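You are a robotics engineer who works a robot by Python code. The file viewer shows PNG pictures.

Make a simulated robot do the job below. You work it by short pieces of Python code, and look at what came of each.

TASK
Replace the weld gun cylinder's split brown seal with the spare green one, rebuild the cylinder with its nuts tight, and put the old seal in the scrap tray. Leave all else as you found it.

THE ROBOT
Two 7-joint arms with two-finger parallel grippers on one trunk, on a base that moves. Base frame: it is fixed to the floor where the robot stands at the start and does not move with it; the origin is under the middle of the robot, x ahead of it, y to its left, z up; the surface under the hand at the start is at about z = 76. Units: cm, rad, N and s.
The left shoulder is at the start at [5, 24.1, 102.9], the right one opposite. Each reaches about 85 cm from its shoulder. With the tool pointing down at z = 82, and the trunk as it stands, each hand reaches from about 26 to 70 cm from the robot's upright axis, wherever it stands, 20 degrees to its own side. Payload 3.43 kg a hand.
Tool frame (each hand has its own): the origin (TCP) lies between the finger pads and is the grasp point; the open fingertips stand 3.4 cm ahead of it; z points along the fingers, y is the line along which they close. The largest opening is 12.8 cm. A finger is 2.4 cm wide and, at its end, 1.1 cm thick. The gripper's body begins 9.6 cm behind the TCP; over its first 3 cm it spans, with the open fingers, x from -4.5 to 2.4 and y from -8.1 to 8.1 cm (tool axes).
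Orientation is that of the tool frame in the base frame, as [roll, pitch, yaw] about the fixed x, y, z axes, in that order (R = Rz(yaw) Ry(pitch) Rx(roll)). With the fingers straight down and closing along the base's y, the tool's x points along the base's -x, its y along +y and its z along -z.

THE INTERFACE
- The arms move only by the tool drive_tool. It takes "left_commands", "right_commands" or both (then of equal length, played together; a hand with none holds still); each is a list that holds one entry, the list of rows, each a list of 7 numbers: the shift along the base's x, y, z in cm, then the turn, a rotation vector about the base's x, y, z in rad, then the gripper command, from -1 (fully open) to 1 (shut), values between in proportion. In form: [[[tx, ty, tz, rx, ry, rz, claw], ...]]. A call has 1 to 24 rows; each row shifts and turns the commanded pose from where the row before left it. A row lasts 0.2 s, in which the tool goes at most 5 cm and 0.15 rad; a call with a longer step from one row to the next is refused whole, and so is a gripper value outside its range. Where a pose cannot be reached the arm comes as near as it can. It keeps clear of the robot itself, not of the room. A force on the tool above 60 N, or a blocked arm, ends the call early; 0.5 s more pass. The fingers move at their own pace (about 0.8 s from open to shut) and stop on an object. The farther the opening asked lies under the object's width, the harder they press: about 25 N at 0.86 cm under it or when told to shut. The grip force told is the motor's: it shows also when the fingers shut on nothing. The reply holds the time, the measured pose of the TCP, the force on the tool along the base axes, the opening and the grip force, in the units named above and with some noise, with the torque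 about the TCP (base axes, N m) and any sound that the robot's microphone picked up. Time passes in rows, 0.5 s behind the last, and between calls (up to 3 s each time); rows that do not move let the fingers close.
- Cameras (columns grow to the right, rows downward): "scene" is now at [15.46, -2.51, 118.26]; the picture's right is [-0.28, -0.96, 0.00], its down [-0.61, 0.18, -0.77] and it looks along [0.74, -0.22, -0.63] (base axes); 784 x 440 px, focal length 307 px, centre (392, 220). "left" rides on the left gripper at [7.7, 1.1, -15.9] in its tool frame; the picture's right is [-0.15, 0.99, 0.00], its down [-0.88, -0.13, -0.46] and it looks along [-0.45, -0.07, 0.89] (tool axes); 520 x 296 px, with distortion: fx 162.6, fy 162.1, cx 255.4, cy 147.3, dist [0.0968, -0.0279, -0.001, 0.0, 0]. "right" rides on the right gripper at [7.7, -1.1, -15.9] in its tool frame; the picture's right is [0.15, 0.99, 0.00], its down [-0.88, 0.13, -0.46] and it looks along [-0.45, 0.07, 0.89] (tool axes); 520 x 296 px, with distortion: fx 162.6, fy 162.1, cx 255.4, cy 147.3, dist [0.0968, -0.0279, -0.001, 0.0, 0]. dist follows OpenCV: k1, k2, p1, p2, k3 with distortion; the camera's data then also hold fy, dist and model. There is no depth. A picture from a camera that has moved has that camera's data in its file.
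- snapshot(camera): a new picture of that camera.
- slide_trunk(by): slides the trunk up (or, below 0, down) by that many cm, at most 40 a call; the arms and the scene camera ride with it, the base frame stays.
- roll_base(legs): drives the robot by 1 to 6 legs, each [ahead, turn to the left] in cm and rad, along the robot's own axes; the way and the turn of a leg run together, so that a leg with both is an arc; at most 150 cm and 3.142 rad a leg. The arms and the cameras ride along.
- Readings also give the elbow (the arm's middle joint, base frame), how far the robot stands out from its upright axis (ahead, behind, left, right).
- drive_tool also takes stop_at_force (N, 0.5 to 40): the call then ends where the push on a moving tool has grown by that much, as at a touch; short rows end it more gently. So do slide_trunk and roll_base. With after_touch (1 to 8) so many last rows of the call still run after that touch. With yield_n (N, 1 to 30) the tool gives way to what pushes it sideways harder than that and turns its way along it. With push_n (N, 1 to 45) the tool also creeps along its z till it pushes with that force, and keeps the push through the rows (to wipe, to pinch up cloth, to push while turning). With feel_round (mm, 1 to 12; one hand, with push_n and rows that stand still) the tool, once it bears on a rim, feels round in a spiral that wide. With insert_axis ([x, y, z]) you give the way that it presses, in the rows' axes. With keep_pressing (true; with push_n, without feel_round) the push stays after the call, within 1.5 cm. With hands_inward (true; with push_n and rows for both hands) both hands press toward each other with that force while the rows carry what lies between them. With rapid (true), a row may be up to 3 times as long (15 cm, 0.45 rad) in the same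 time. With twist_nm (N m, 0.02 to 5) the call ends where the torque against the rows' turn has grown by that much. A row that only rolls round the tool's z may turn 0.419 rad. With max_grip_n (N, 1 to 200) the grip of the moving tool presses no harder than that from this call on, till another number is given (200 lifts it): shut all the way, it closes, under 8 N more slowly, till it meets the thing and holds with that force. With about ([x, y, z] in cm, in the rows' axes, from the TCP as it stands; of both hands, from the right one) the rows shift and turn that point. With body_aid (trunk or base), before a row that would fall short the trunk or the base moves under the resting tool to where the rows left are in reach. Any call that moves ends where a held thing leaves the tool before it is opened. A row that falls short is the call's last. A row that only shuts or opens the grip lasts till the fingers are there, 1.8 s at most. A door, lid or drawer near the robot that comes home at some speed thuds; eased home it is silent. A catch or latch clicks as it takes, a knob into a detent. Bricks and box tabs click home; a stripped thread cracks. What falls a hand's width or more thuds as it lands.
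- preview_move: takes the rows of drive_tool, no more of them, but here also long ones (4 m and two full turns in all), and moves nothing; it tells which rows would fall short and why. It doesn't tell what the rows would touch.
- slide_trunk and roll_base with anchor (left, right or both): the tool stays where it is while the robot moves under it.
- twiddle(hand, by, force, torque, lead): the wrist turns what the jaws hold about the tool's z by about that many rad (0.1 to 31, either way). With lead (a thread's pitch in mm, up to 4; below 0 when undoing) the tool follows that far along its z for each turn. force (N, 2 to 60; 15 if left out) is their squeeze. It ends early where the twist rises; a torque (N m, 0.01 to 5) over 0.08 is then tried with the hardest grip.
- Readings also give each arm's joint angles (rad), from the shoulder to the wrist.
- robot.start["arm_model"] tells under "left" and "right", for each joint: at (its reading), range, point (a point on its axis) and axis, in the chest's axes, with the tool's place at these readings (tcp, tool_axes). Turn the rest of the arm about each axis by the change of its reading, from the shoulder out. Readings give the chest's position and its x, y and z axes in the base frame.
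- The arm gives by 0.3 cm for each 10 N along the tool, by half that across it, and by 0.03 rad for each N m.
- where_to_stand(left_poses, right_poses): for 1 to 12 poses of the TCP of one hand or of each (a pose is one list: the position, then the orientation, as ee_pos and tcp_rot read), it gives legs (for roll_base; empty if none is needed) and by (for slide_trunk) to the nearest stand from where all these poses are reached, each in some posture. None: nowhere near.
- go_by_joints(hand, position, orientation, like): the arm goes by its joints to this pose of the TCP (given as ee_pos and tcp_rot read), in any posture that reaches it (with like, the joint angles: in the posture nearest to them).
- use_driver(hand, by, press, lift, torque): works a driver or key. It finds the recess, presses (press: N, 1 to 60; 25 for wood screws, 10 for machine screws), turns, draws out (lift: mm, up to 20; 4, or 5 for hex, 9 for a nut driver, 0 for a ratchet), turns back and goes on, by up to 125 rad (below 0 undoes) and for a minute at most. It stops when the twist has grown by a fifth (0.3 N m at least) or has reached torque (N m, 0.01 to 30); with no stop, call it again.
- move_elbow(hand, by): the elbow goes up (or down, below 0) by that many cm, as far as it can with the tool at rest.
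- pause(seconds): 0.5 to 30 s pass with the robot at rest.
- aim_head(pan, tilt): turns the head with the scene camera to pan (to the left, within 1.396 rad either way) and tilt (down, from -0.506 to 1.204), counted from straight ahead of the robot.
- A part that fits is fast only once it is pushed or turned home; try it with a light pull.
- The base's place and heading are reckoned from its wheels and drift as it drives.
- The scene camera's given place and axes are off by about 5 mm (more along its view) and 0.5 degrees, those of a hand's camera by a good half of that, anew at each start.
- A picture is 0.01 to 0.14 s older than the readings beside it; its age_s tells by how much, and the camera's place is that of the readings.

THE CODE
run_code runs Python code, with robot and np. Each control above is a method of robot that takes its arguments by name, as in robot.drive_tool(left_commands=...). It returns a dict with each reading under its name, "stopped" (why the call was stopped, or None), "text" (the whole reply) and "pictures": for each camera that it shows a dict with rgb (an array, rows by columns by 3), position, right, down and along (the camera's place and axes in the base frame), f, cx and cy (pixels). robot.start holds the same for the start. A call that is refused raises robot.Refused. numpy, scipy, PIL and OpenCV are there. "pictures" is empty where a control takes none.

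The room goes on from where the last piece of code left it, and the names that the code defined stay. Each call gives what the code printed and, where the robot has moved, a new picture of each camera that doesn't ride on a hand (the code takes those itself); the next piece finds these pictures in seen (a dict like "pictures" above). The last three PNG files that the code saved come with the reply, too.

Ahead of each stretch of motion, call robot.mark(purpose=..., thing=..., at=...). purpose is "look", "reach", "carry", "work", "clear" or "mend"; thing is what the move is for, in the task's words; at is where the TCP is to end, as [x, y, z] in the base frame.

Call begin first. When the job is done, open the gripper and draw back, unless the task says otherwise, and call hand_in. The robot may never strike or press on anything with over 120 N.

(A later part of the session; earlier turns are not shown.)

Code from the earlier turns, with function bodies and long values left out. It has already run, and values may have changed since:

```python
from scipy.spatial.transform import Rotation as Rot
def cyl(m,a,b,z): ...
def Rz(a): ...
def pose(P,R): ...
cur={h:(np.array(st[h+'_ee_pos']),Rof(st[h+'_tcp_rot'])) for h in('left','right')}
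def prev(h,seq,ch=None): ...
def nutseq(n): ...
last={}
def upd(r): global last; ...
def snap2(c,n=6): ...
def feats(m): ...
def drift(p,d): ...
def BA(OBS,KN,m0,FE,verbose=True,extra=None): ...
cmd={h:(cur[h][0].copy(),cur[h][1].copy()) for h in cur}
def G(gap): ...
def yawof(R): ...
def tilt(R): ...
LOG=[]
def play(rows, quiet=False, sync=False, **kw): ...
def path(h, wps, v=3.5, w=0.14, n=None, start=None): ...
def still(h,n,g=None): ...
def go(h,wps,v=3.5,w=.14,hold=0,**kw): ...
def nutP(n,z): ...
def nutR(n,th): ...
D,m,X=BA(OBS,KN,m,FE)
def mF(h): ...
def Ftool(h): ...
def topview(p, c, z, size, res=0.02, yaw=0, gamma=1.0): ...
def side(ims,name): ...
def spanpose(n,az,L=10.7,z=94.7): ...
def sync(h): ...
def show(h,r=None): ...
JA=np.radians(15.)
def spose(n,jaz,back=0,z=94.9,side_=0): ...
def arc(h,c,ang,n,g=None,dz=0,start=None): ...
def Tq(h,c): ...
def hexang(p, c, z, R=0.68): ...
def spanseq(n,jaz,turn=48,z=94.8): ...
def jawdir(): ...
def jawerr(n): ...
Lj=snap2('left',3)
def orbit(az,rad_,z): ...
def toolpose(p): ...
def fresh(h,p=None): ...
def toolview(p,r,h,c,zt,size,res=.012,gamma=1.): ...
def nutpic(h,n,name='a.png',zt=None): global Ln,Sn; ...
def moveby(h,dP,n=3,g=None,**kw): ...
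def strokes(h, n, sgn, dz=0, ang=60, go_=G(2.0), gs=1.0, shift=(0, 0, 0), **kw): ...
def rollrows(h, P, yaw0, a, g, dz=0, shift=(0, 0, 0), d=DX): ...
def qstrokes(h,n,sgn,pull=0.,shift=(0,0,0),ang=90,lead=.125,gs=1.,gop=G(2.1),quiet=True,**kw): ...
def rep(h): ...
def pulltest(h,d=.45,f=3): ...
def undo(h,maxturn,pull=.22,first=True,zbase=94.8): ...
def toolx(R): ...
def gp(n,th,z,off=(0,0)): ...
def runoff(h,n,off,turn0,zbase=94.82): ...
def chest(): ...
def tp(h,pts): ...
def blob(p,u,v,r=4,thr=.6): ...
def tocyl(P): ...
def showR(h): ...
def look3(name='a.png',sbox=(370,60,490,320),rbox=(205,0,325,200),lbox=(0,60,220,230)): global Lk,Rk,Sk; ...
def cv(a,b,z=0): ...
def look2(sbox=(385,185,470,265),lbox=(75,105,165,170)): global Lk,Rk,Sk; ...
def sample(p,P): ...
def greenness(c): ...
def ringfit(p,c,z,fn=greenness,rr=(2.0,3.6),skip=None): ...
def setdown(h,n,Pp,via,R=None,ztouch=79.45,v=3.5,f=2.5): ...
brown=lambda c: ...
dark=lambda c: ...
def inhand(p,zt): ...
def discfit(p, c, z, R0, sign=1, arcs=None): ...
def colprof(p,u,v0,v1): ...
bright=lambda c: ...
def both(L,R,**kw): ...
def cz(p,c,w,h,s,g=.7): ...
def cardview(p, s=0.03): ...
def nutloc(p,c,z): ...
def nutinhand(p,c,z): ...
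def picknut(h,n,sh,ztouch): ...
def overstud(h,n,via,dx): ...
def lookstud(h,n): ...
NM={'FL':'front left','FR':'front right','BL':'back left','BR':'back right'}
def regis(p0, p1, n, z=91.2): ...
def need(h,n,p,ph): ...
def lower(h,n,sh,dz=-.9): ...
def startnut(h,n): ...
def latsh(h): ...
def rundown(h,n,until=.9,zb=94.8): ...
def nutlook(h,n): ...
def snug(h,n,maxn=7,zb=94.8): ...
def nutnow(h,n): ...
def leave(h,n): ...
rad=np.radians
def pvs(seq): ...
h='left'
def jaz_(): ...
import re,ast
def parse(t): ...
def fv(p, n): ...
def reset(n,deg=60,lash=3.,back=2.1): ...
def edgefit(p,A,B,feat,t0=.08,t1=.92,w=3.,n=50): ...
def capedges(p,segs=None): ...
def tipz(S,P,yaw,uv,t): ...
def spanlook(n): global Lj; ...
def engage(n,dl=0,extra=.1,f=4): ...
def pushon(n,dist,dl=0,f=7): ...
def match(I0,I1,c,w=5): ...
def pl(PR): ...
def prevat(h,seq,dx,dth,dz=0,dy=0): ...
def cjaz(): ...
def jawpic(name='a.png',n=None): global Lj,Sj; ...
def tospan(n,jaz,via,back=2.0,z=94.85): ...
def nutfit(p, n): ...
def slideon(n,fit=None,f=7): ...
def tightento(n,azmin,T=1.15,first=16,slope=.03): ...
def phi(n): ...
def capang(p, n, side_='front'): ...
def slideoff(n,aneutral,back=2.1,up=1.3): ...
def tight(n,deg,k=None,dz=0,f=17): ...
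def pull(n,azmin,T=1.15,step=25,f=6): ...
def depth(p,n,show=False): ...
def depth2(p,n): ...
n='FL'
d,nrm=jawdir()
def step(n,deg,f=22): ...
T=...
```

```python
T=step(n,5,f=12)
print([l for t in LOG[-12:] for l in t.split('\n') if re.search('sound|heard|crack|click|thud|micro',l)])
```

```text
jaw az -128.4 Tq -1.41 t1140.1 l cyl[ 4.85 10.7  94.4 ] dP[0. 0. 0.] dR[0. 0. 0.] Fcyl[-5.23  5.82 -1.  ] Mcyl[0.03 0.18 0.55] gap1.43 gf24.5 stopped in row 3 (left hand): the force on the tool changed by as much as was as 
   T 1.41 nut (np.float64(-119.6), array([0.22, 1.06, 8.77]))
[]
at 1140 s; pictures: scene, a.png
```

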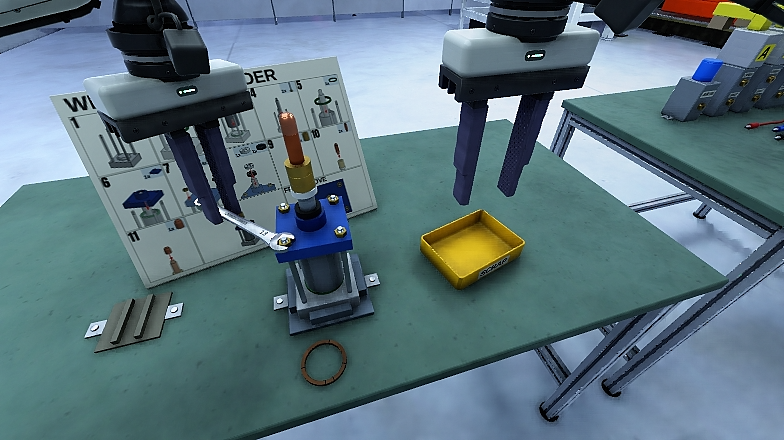

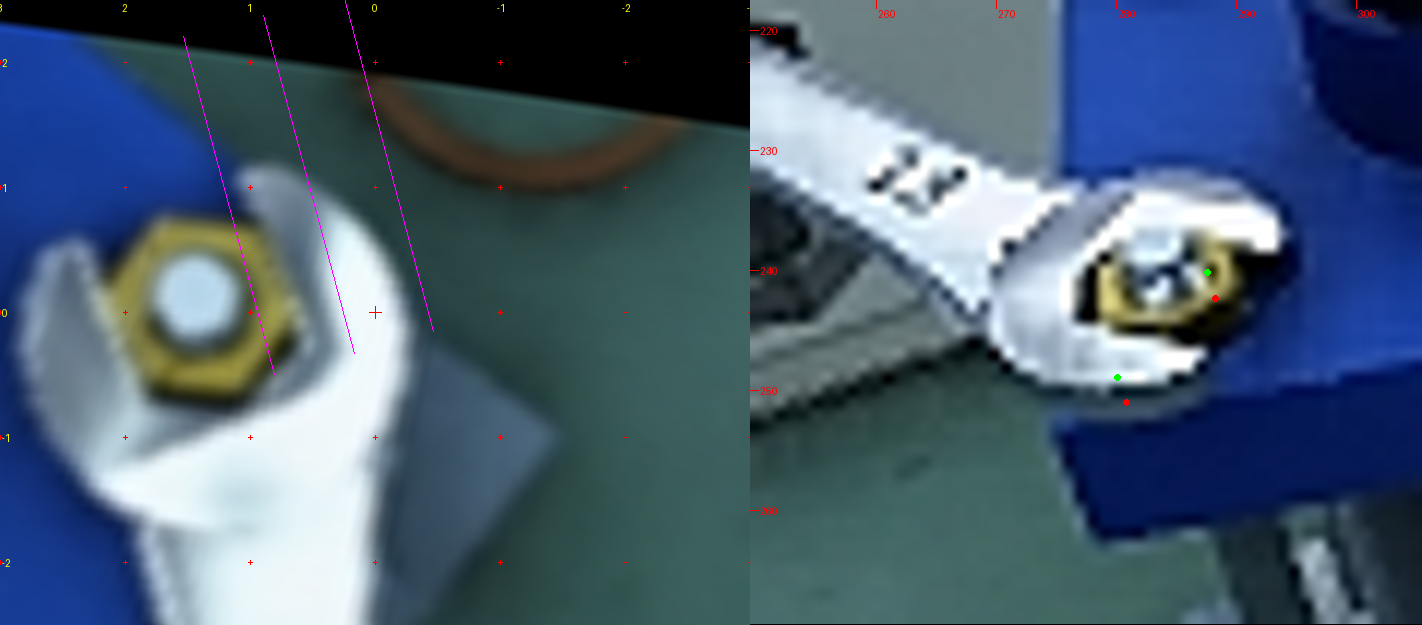

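```python
z=cmd[h][0][2]
Pn,Rn=spose('FL',-118.5,.2,94.6)
off=cmd[h][0]-cur[h][0];off[2]=0
r=go(h,[(Pn+off*.5,Rn,1.)],v=.7,w=.06,hold=2,quiet=True);print('Tq',Tq(h,nutP('FL',0)));showR(h);spanlook('FL');print(phi('FL'))
```

```text
Tq 0.08901719218254152
t1141.8 l cyl[ 4.45 11.44 94.59] dP[ 0.22 -0.18 -0.01] dR[-0.46 -0.48 -1.63] Fcyl[-0.15 -0.02 -0.82] Mcyl[-0.01  0.03 -0.1 ] gap1.22 gf24.4  
cam [ 4.23 11.65 94.73] jaw az -120.1 err [0.24 0.27]
(np.float64(-118.4), array([0.16, 0.05, 1.7 ]))
at 1142 s; pictures: scene, a.png
```

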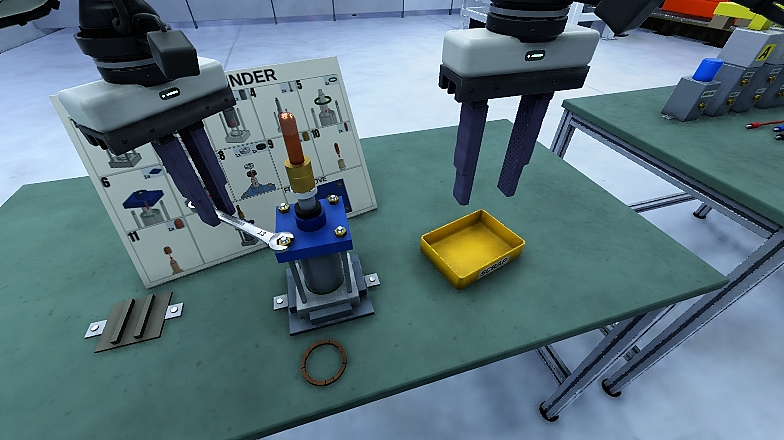

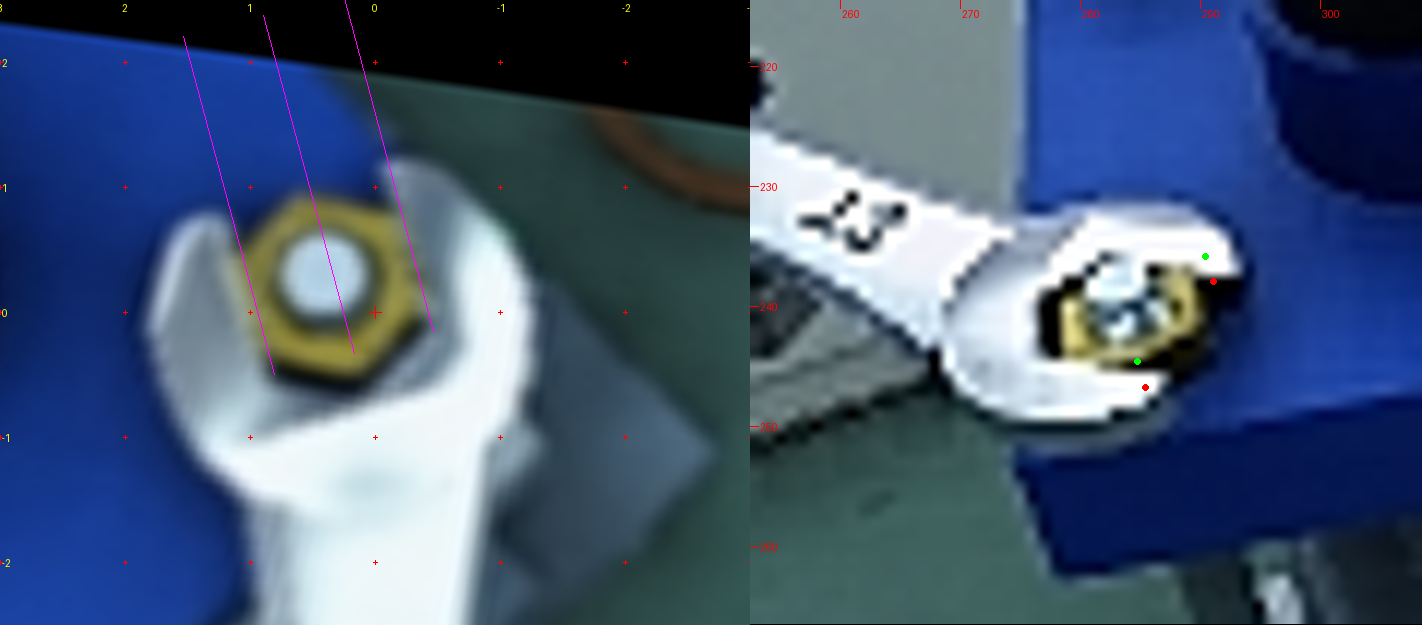

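```python
r=slideoff('FL',cjaz(),back=2.0,up=1.6)
if not r['stopped']:
    tospan('BR',-104,[spose('BL',-115,2.8,96.8),spose('BR',-108,4.8,96.8,side_=1.2)]);print(phi('BR'))
    print(prev(h,[spose('BR',a,0,94.7) for a in(-104,-130,-150,-165,-172,-180,-190,-200)])['text'][:250])
```

```text
t1143.8 l cyl[ 5.4  13.22 96.26] dP[ 0.22 -0.16  0.06] dR[-0.42 -0.52 -1.05] Fcyl[-0.2  -0.46 -0.3 ] Mcyl[ 0.07 -0.02 -0.02] gap1.22 gf25.1  
t1145.7 l cyl[ 9.14  8.27 94.74] dP[ 0.23 -0.17 -0.11] dR[-0.36 -0.63 -1.23] Fcyl[ 0.45  0.12 -1.03] Mcyl[ 0.05 -0.03  0.03] gap1.22 gf24.9  
cam [ 8.94  8.48 95.  ] jaw az -105.1 err [2.1  0.23]
(np.float64(-109.0), array([ 2.08,  0.03, -3.91]))
every row is in reach
at 1146 s; pictures: scene, a.png
```

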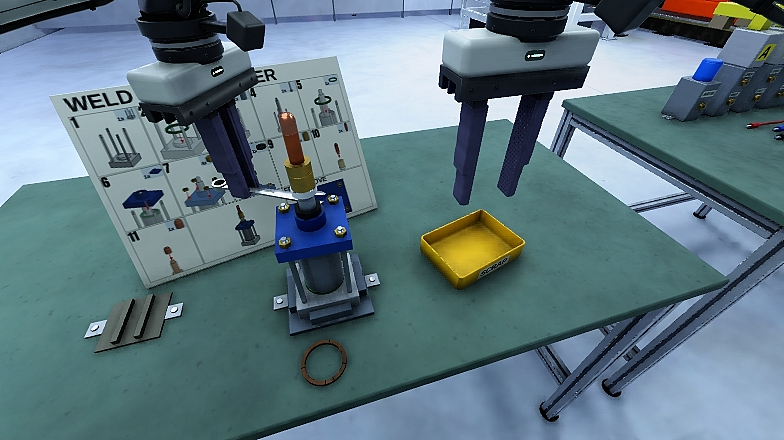

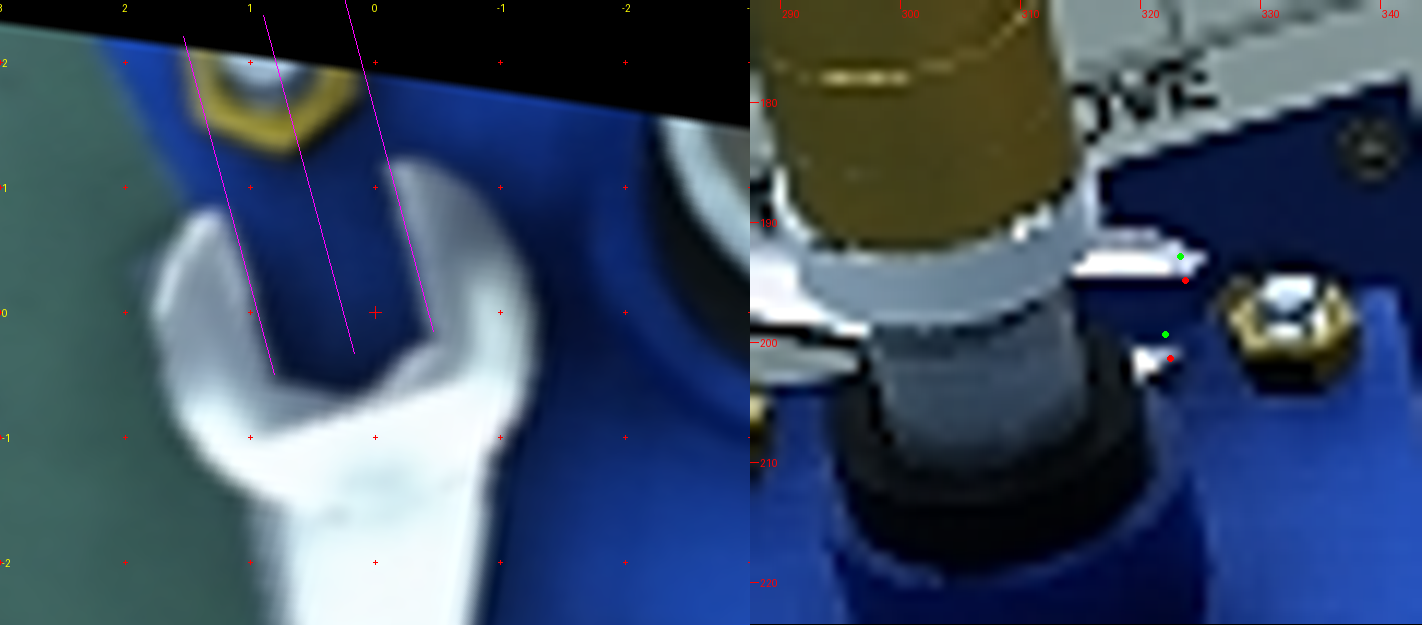

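```python
n='BR';ZS=94.78;J=np.array([11.08,.3,0.])
print(prev(h,[spose('BR',a,0,94.7) for a in(-109,-130,-150,-170,-190,-200,-210,-220,-230,-236)])['text'][:250])
robot.mark(purpose='work',thing='back right nut, with the spanner',at=[float(x) for x in spose(n,-200,0,94.7)[0]])
ft=slideon(n,(2.1,.02,-4.))
def uw(a): return a-360 if a>90 else a
def clear_():
    E=np.array(last['left_elbow']);W=cur[h][0]+[0,0,24];T=cyl(m,0,0,105.6);t=np.clip((T-E)@(W-E)/((W-E)@(W-E)),0,1)
    return round(np.linalg.norm(E+t*(W-E)-T),1),E
def pull(n,azmin,T=1.15,step=25,f=6):
    hist=[]
    while uw(cjaz())-azmin>1.5:
        r=tight(n,min(step,uw(cjaz())-azmin),f=f);hist.append((round(uw(jaz_()),1),round(-Tq(h,nutP(n,0)),2)));print('    forearm to electrode',clear_())
        if r['stopped']: return 'stopped',hist
        if hist[-1][1]>=T: return 'torque',hist
        if clear_()[0]<9: return 'forearm',hist
    return 'end',hist
if abs(ft[0])<.2: print(pull(n,-169,T=1.2,step=30,f=8));jawpic('b.png');fresh(h,Lj);print(phi(n))
```

```text
left hand would fall short: row 8, 9, 10 (row 8: joint 7 at its end (1 is at the shoulder); short by 0.7 cm and 0.07 rad; another posture of the arm reaches the last pose; with body_aid the robot looks for a place from which the rows are in reach)
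t1148.0 l cyl[ 9.25  5.84 94.67] dP[ 0.17 -0.13  0.02] dR[-0.23 -0.44 -1.41] Fcyl[-0.63  0.88 -0.5 ] Mcyl[ 0.02  0.   -0.13] gap1.22 gf24.5  
cam [ 9.19  5.96 94.73] jaw az -109.4 err [-0.09  0.1 ]
nut in jaw [-0.02 -0.03  0.37]
jaw az -139.1 Tq -0.00 t1151.1 l cyl[13.1   1.73 94.5 ] dP[ 0.06 -0.08 -0.15] dR[-0.67 -0.4  -1.09] Fcyl[-0.79  1.34 -0.06] Mcyl[ 0.02  0.08 -0.17] gap1.22 gf25.1  
    forearm to electrode (np.float64(16.2), array([ 53.73,  11.96, 111.89]))
jaw az -169.0 Tq 0.01 t1154.3 l cyl[14.47 -3.83 94.6 ] dP[ 0.08 -0.06 -0.05] dR[-0.9  -0.06 -0.95] Fcyl[-0.71  0.52 -1.07] Mcyl[ 0.04 -0.02 -0.06] gap1.22 gf24.8  
    forearm to electrode (np.float64(12.9), array([ 51.43,   5.2 , 111.19]))
('end', [(np.float64(-139.1), np.float64(0.0)), (np.float64(-169.0), np.float64(-0.01))])
(np.float64(-166.7), array([ 0.22, -0.02,  2.22]))
at 1154 s; pictures: scene, a.png, b.png
```

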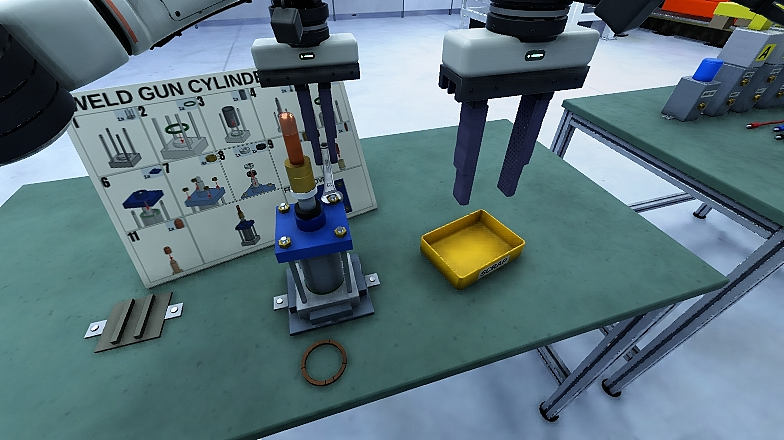

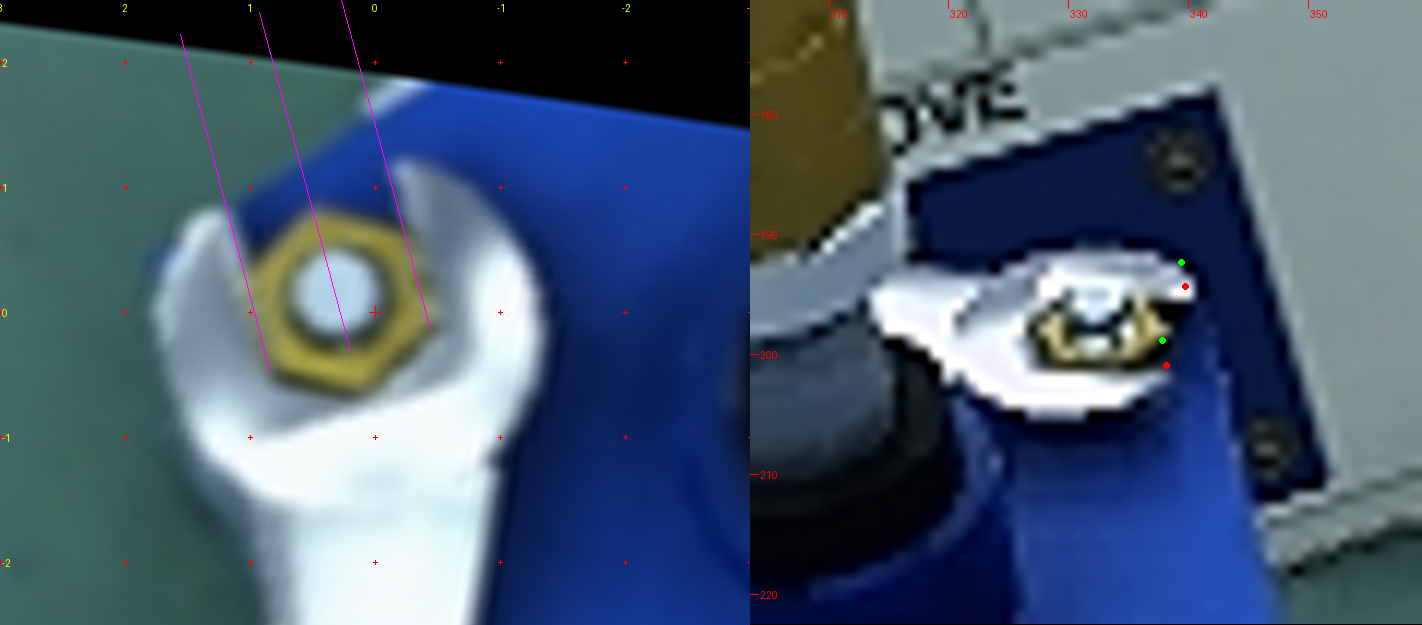

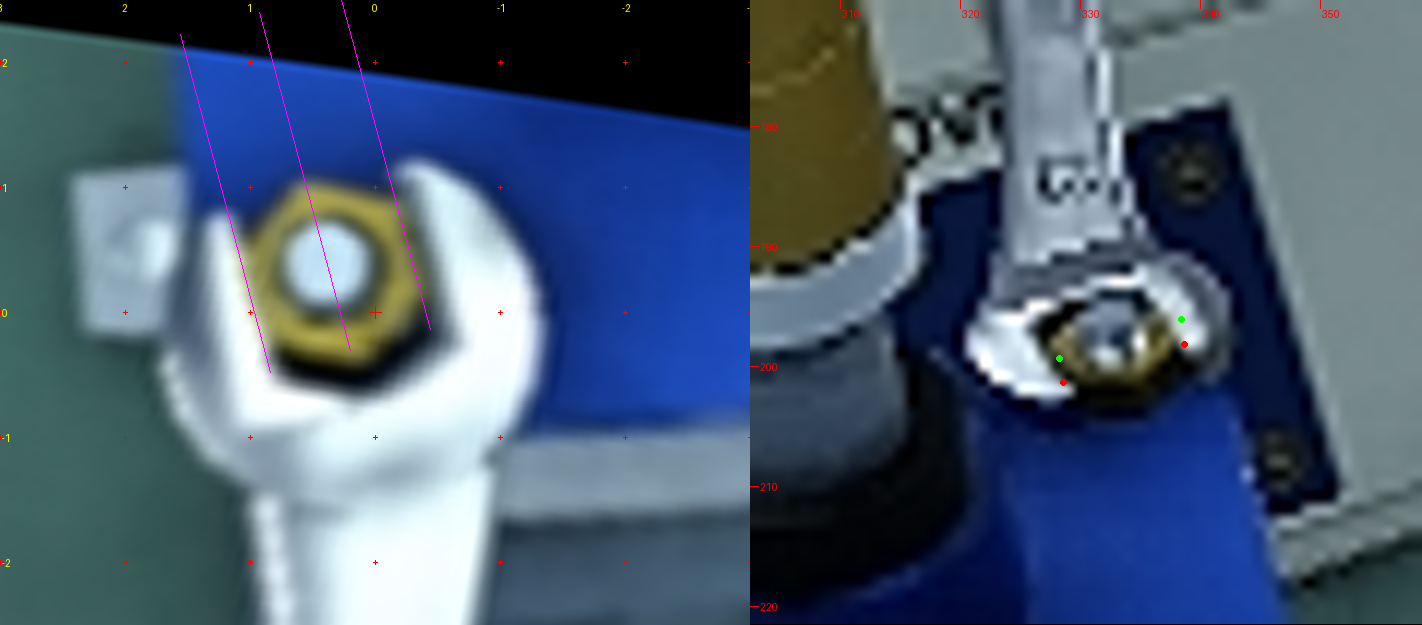

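```python
cmd[h]=(cmd[h][0],cur[h][1].copy())
def reset(n,deg=60,back=2.05,up=.45):
    ft=nutfit(Lj,n);a0=uw(jaz_())+ft[2];P,R=toolpose(Lj);off=cmd[h][0]-P
    N=P+Rz(rad(yawof(R)))@(J+Rz(JA)@[ft[0],ft[1],0]);o=N-nutP(n,0);o[2]=0;dy=rad(yawof(cmd[h][1])-yawof(R))
    def sp(a,b,dz): Q,Rq=spose(n,a,b,ZS+dz);return Q+o+off,Rq,1.
    r=go(h,[sp(a0,max(ft[0],0),0),sp(a0,1.3,.1),sp(a0+4,back+.2,up),sp(a0+deg/2,back+.35,up),sp(a0+deg-4,back+.15,up),sp(a0+deg,back,.2)],hold=2,quiet=True,v=2.5);showR(h)
    spanlook(n);ft=nutfit(Lj,n);print(np.round(ft,2));return ft
ft=reset('BR')
```

```text
t1157.0 l cyl[ 9.4   8.05 95.  ] dP[ 0.15 -0.17  0.16] dR[ 0.11  0.17 -0.22] Fcyl[-0.09  0.46 -0.39] Mcyl[ 0.04 -0.02  0.  ] gap1.22 gf25.1  
cam [ 9.35  8.15 95.02] jaw az -106.9 err [1.94 0.13]
[ 2.02 -0.04  1.6 ]
at 1157 s; pictures: scene, a.png
```

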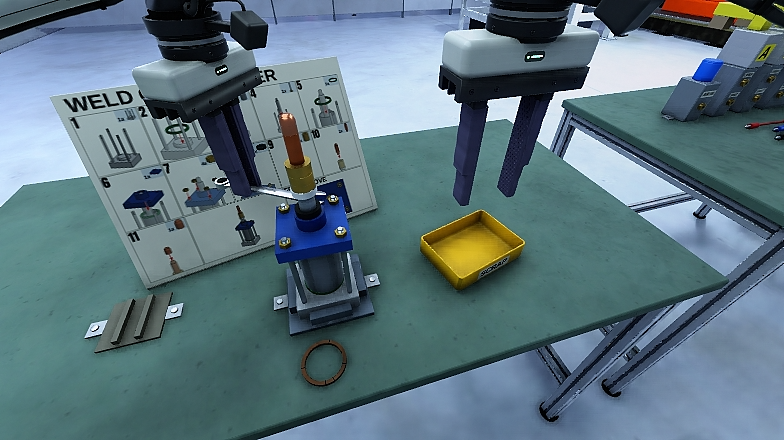

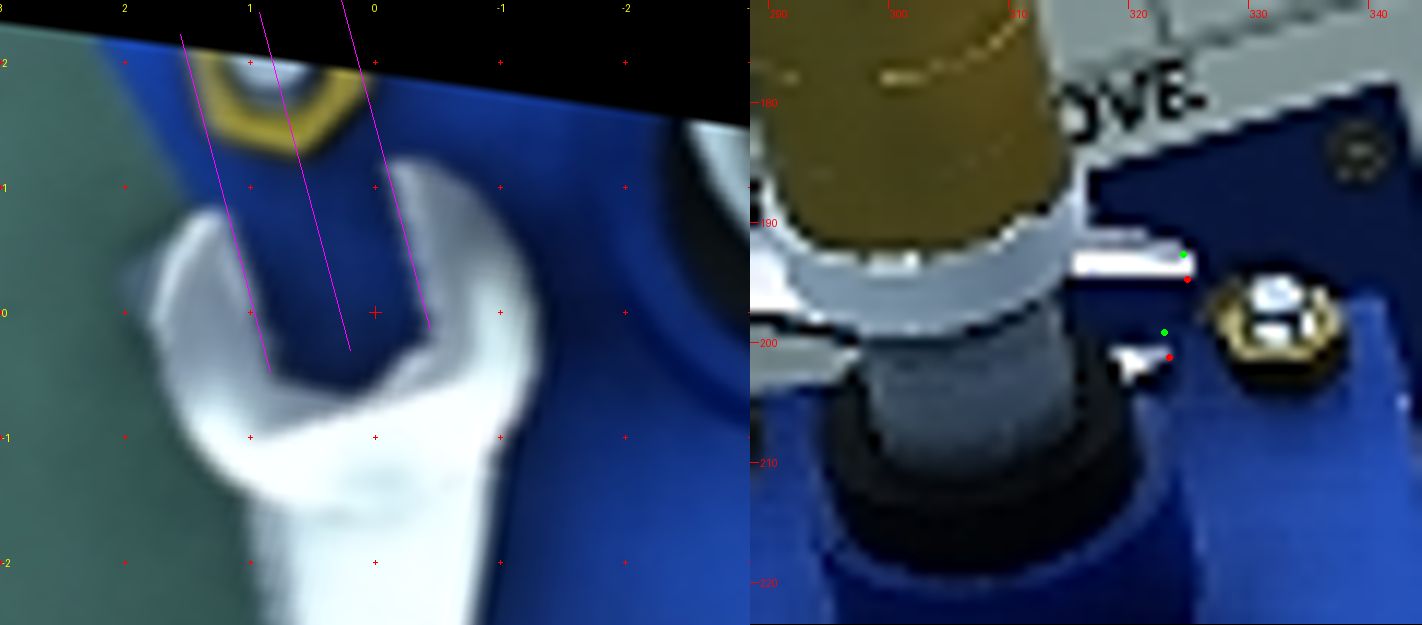

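```python
ft=slideon(n,(2.05,-.03,1.))
if abs(ft[0])<.2: print(pull(n,-190,T=1.5,step=28,f=8));jawpic('b.png');fresh(h,Lj);print(phi(n))
```

```text
t1158.9 l cyl[ 8.97  7.43 94.55] dP[0. 0. 0.] dR[0. 0. 0.] Fcyl[1.35 2.08 0.2 ] Mcyl[ 0.01  0.02 -0.02] gap1.22 gf24.7 stopped in row 7 (left hand): the force on the tool changed by as much as was as 
cam [ 8.8   7.42 94.85] jaw az -105.6 err [1.03 0.17]
nut in jaw [  1.19  -0.03 -15.7 ]
at 1159 s; pictures: scene, a.png
```

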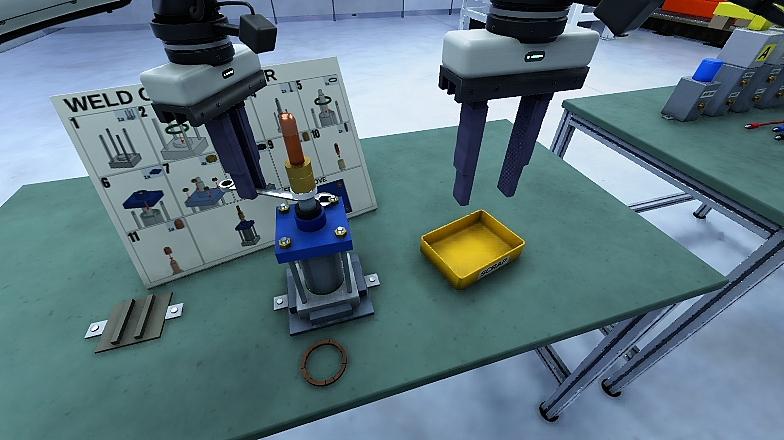

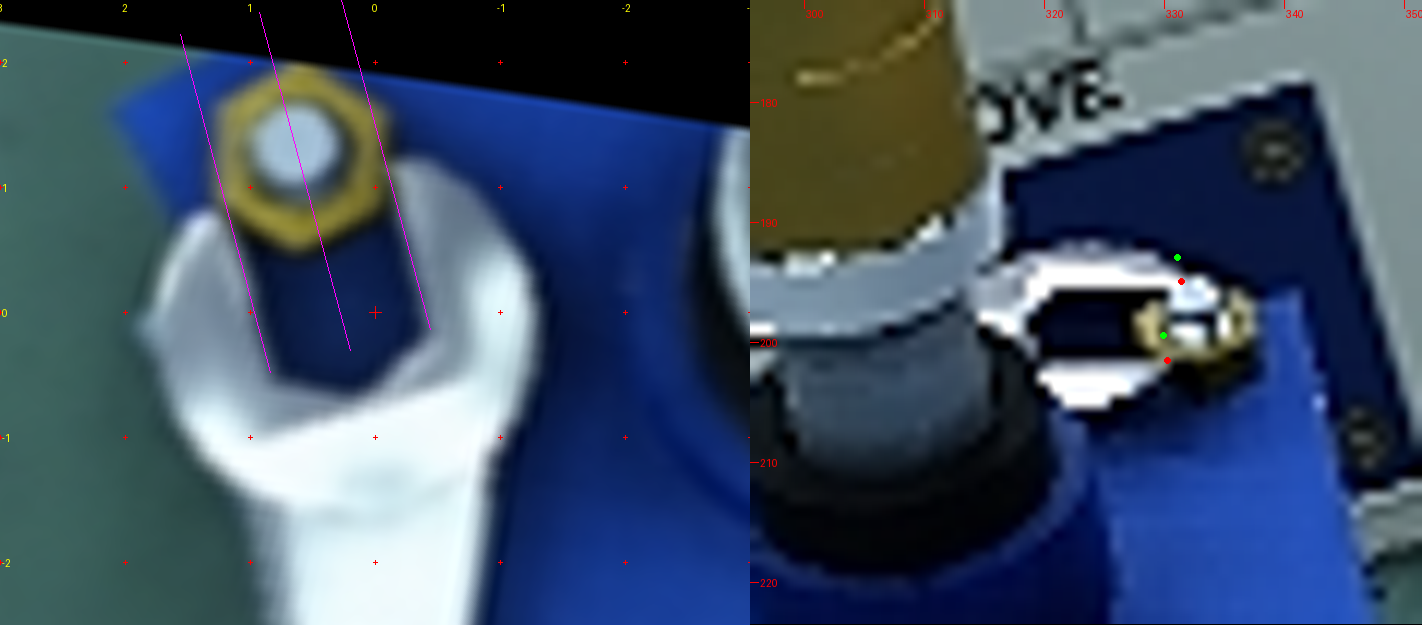

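```python
def slideon(n,fit=None,f=7):
    ah,lf,an=fit if fit is not None else nutfit(Lj,n)
    P,R=cmd[h];y=rad(yawof(cur[h][1]));N=P+Rz(y)@(J+Rz(JA)@[ah,lf,0]);y2=y+rad(an);d=np.array([np.cos(y2+JA),np.sin(y2+JA),0])
    dz=np.clip(ZS-toolpose(Lj)[0][2],-.2,.2);R2=Rz(rad(an))@R;b0=1.65;P1=N-Rz(y2)@J-b0*d
    rows=[]
    if ah<1.5:
        d0=np.array([np.cos(y+JA),np.sin(y+JA),0]);rows=[list(-d0*(1.7-ah))+[0,0,0,1.]];P=P-d0*(1.7-ah)
    k=max(2,int(np.ceil(abs(an)/3)));rv=Rot.from_matrix(R2@R.T).as_rotvec()
    rows+=[list((P1-P)/k)+list(rv/k)+[1.]]*k+[list(d*(b0+.05)/7+[0,0,dz/3*(i<3)])+[0,0,0,1.] for i in range(7)]
    r=play({h:rows},stop_at_force=f,quiet=True);showR(h);spanlook(n);ft=nutfit(Lj,n);print('nut in jaw',np.round(ft,2));return ft
ft=slideon(n,(1.19,0.,-15.7))
if abs(ft[0])<.2: print(pull(n,-198,T=1.5,step=26,f=8));jawpic('b.png');fresh(h,Lj);print(phi(n))
```

```text
t1162.1 l cyl[11.02  4.44 94.5 ] dP[-0.02  0.02  0.02] dR[ 0.    0.08 -0.29] Fcyl[ 2.24  0.96 -0.3 ] Mcyl[ 0.03 -0.07  0.09] gap1.22 gf25.1  
cam [10.92  4.48 94.7 ] jaw az -121.5 err [-0.16  0.15]
nut in jaw [-0.    0.01 -0.36]
jaw az -147.7 Tq 0.02 t1164.9 l cyl[13.64  0.17 94.38] dP[-0.07 -0.04 -0.1 ] dR[ 0.51  0.52 -0.53] Fcyl[1.2  0.81 0.12] Mcyl[ 0.01  0.07 -0.06] gap1.22 gf25.2  
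    forearm to electrode (np.float64(15.2), array([ 53.01,   9.44, 111.32]))
jaw az -173.8 Tq -0.10 t1167.7 l cyl[14.13 -4.76 94.47] dP[-0.13 -0.01 -0.01] dR[ 0.46  0.28 -0.61] Fcyl[ 0.08  1.01 -0.32] Mcyl[-0.03  0.04 -0.01] gap1.22 gf24.8  
    forearm to electrode (np.float64(12.2), array([ 51.26,   3.94, 111.21]))
jaw az 172.3 Tq -0.81 t1169.8 l cyl[13.62 -7.29 94.5 ] dP[0. 0. 0.] dR[0. 0. 0.] Fcyl[ 0.09  3.83 -0.5 ] Mcyl[ 0.15 -0.12  0.41] gap1.23 gf24.8 stopped in row 8 (left hand): the force on the tool changed by as much as was as 
    forearm to electrode (np.float64(10.4), array([ 49.31,   1.37, 110.95]))
('stopped', [(np.float64(-147.7), np.float64(-0.02)), (np.float64(-173.8), np.float64(0.1)), (np.float64(-187.7), np.float64(0.81))])
(np.float64(176.1), array([0.03, 0.18, 3.69]))
at 1170 s; pictures: scene, a.png, b.png
```

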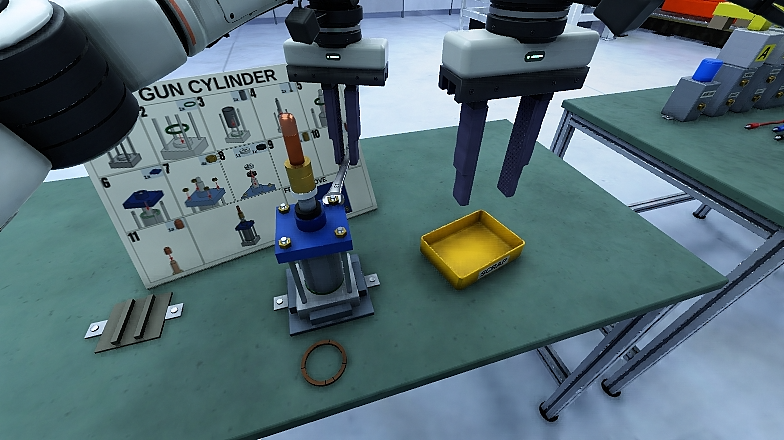

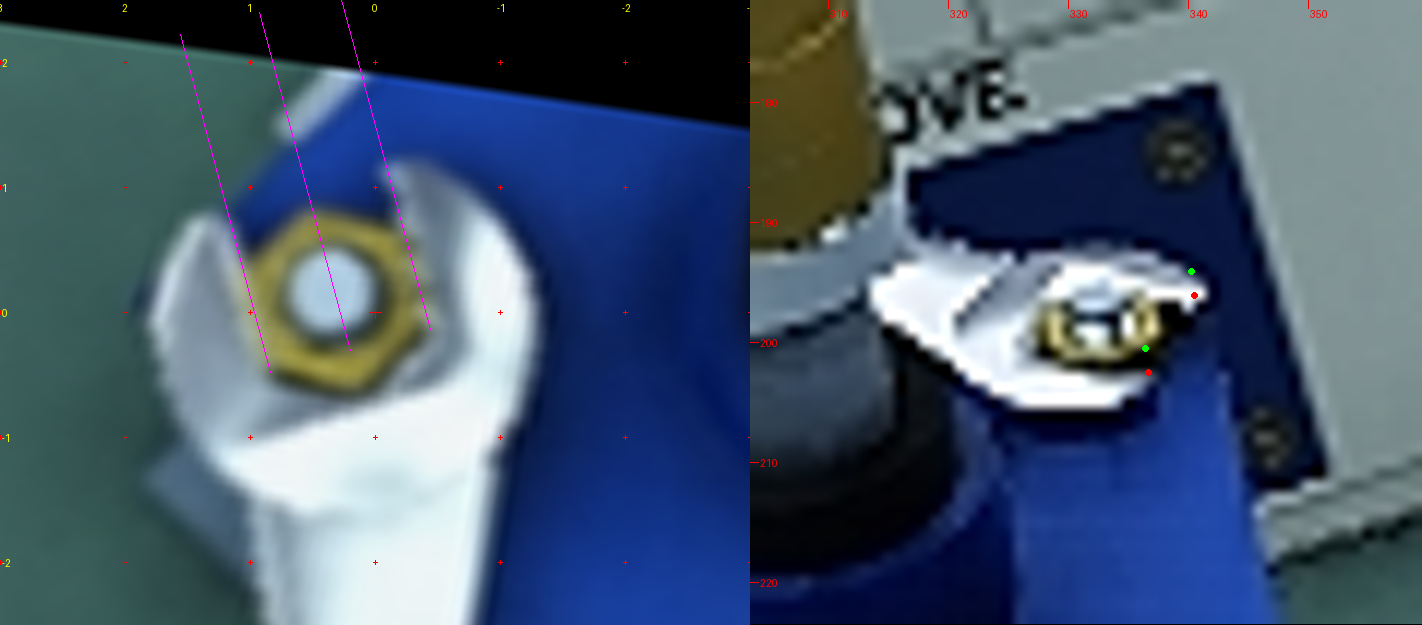

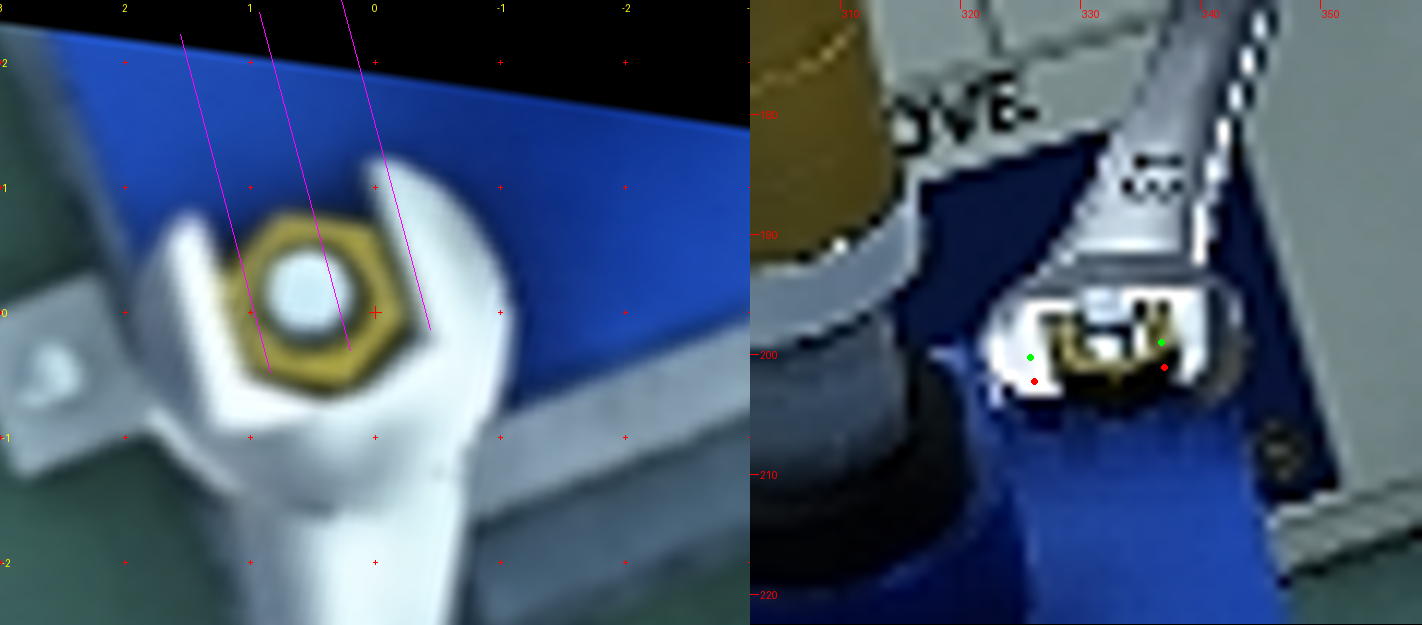

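```python
T=step(n,5,f=20);print(clear_())
if T<1.9: T=step(n,4,f=12);print(clear_())
```

```text
jaw az 168.8 Tq -2.36 t1171.0 l cyl[13.65 -7.29 94.47] dP[ 0.42  0.88 -0.03] dR[ 0.92 -0.21  1.44] Fcyl[ 2.6  15.38  0.71] Mcyl[0.44 0.02 0.67] gap1.35 gf25.5  
   T 2.36 nut (np.float64(176.4), array([0.1 , 0.81, 7.67]))
(np.float64(10.3), array([ 49.01,   0.72, 111.16]))
at 1171 s; pictures: scene, a.png
```

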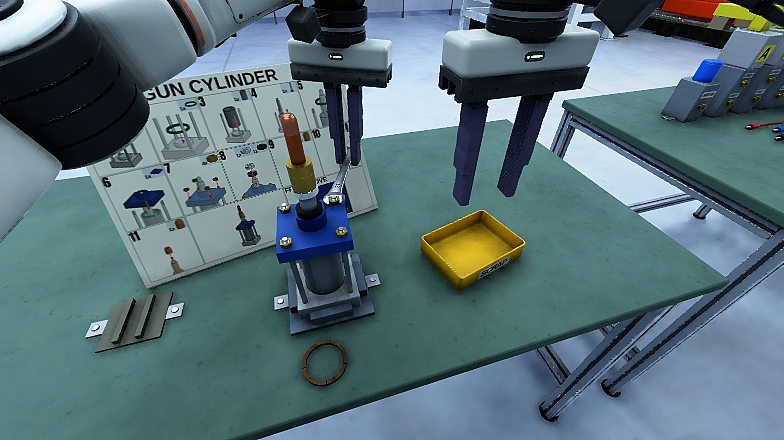

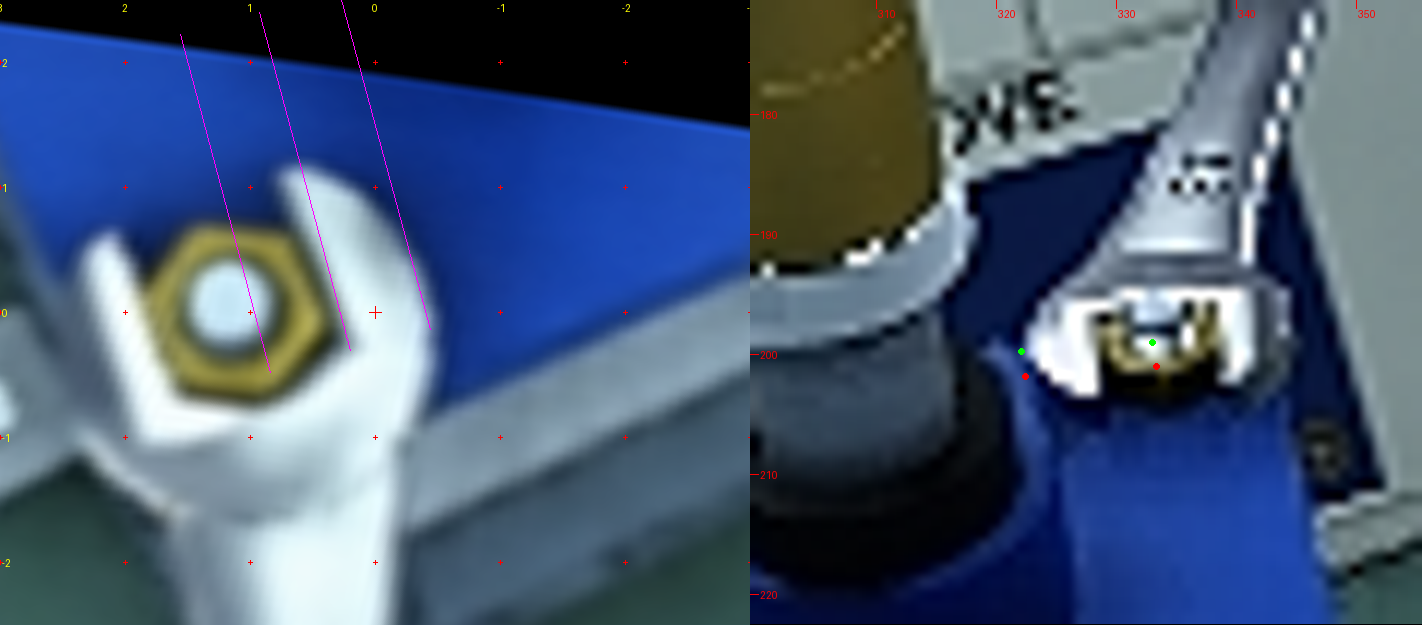

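```python
def easeoff(n,a,back=2.0,up=1.6):
    # unload about the nut, then slide out and up
    P,R=toolpose(Lj);ft=nutfit(Lj,n);N=P+Rz(rad(yawof(R)))@(J+Rz(JA)@[ft[0],ft[1],0]);o=N-nutP(n,0);o[2]=0
    P1,R1=spose(n,a,.08,cmd[h][0][2]);P1=P1+.5*o+.0
    P2=spose(n,a,back,cmd[h][0][2]+up)[0]
    robot.mark(purpose='clear',thing=NM[n]+' nut',at=[float(x) for x in P2])
    r=go(h,[(P1,R1,1.)],v=.8,w=.06,hold=2,quiet=True);T=Tq(h,nutP(n,0));print('Tq %.2f'%T,end=' ');showR(h)
    if abs(T)>.45 or np.abs(mF(h)).max()>5: spanlook(n);return False
    Pm=spose(n,a,back*.6,cmd[h][0][2]+.15)[0]+.5*o
    r=go(h,[(Pm,R1,1.),(P2,R1,1.)],v=1.5,quiet=True,stop_at_force=12);showR(h);return not r['stopped']
if easeoff('BR',-183.):
    tospan('BL',-83,[spose('BR',-145,3.5,96.6),spose('BL',-115,3.2,96.8)],z=94.85);print(phi('BL'))
```

```text
Tq -0.03 t1172.6 l cyl[13.9  -6.57 94.49] dP[-0.05 -0.02 -0.01] dR[-0.2   0.06 -0.28] Fcyl[ 0.37  0.67 -0.51] Mcyl[ 0.01 -0.01 -0.05] gap1.21 gf24.9  
t1174.4 l cyl[15.98 -6.57 96.19] dP[ 0.04 -0.02  0.09] dR[-0.38  0.06 -0.28] Fcyl[-1.12 -0.07 -1.9 ] Mcyl[-0.04 -0.01  0.04] gap1.21 gf25.0  
t1177.9 l cyl[ 4.19 16.3  94.9 ] dP[-0.12 -0.01  0.05] dR[ 0.12 -0.34 -0.23] Fcyl[ 0.15 -0.21 -0.82] Mcyl[ 0.   -0.01 -0.02] gap1.21 gf24.8  
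cam [ 4.16 16.28 95.03] jaw az -83.1 err [2.   0.18]
(np.float64(-82.6), array([2.02, 0.03, 0.56]))
at 1178 s; pictures: scene, a.png
```

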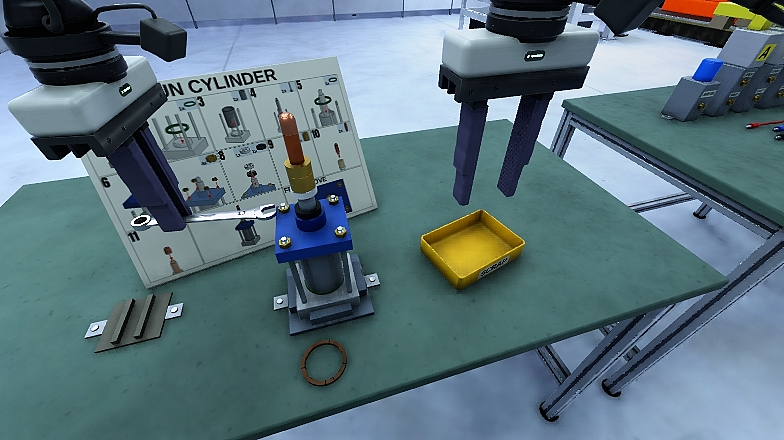

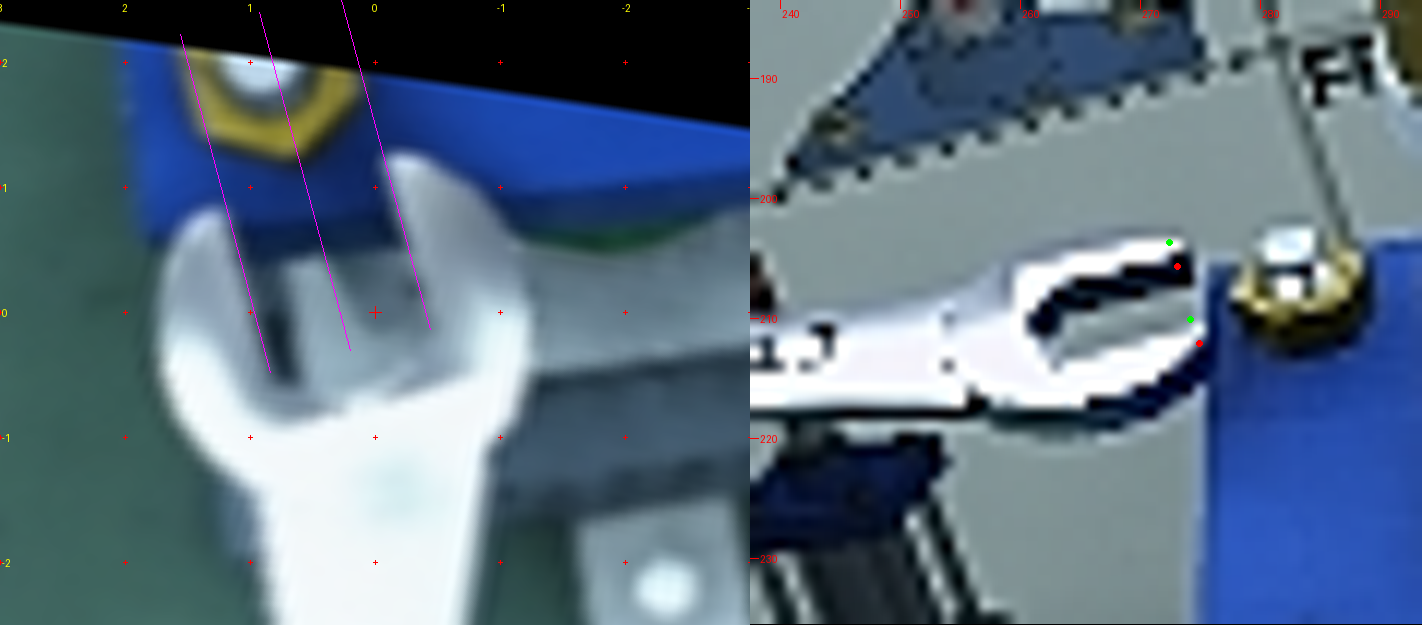

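```python
n='BL'
robot.mark(purpose='work',thing='back left nut, with the spanner',at=[float(x) for x in spose(n,-126,0,94.7)[0]])
ft=slideon(n,(2.04,.04,.5))
if abs(ft[0])<.2:
    T=step(n,24,f=13)
    if not last['stopped'] and T<1.8: T=step(n,13,f=10)
```

```text
t1180.1 l cyl[ 4.36 14.25 94.72] dP[-0.14  0.    0.07] dR[ 0.26 -0.24 -0.21] Fcyl[-0.02  0.92 -0.4 ] Mcyl[ 0.03 -0.02  0.  ] gap1.21 gf25.3  
cam [ 4.38 14.31 94.85] jaw az -82.8 err [-0.    0.12]
nut in jaw [ 0.03  0.02 -0.18]
jaw az -98.0 Tq -1.12 t1182.4 l cyl[ 7.2  13.5  94.73] dP[0. 0. 0.] dR[0. 0. 0.] Fcyl[-4.86  2.62  0.  ] Mcyl[0.04 0.12 0.52] gap1.25 gf24.6 stopped in row 9 (left hand): the force on the tool changed by as much as was as 
   T 1.12 nut (np.float64(-94.2), array([0.06, 0.29, 3.61]))
at 1182 s; pictures: scene, a.png
```

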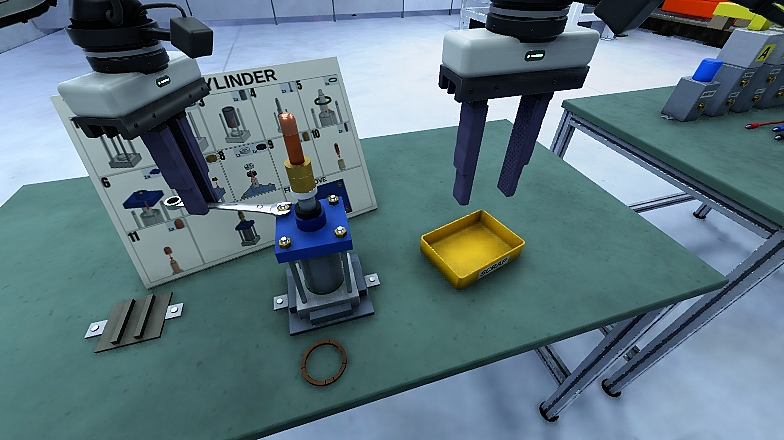

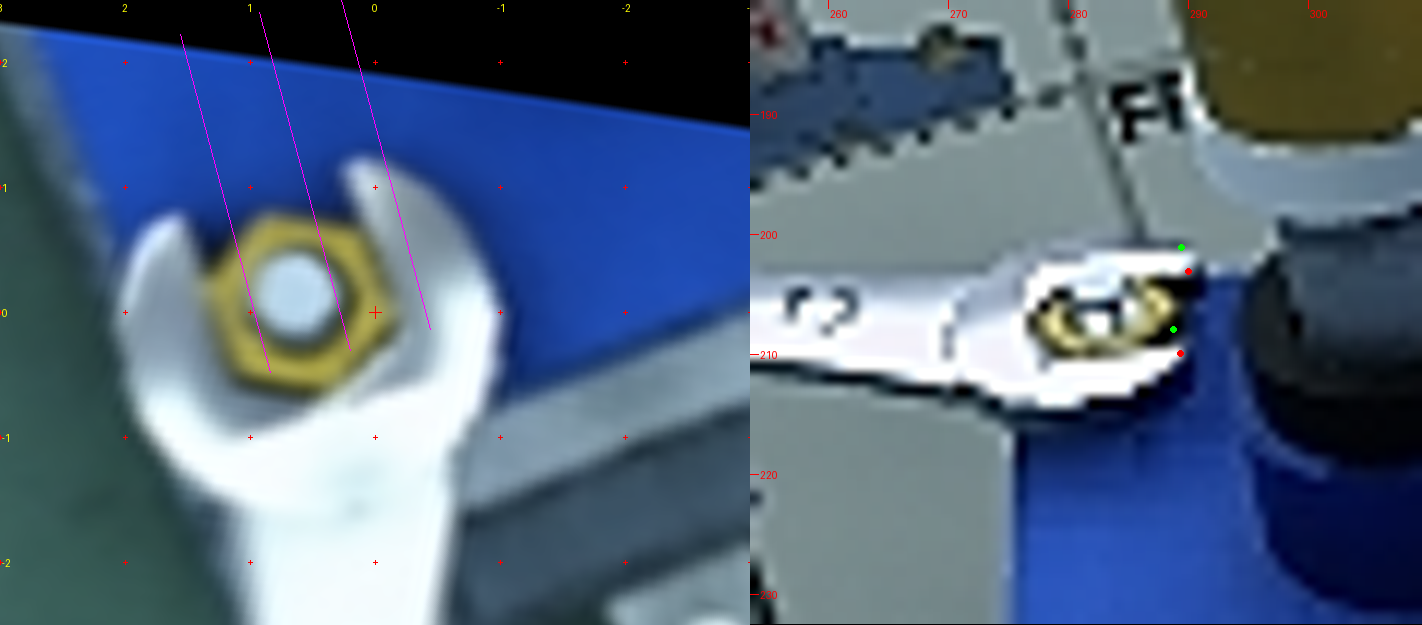

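```python
T=step(n,5,f=16)
```

```text
jaw az -101.3 Tq -3.02 t1183.6 l cyl[ 7.24 13.61 94.64] dP[0. 0. 0.] dR[0. 0. 0.] Fcyl[-20.37   8.59   0.73] Mcyl[-0.03  0.15  0.58] gap1.41 gf24.9 stopped in row 4 (left hand): the force on the tool changed by as much as was as 
   T 3.02 nut (np.float64(-93.7), array([0.15, 0.95, 7.57]))
at 1184 s; pictures: scene, a.png
```

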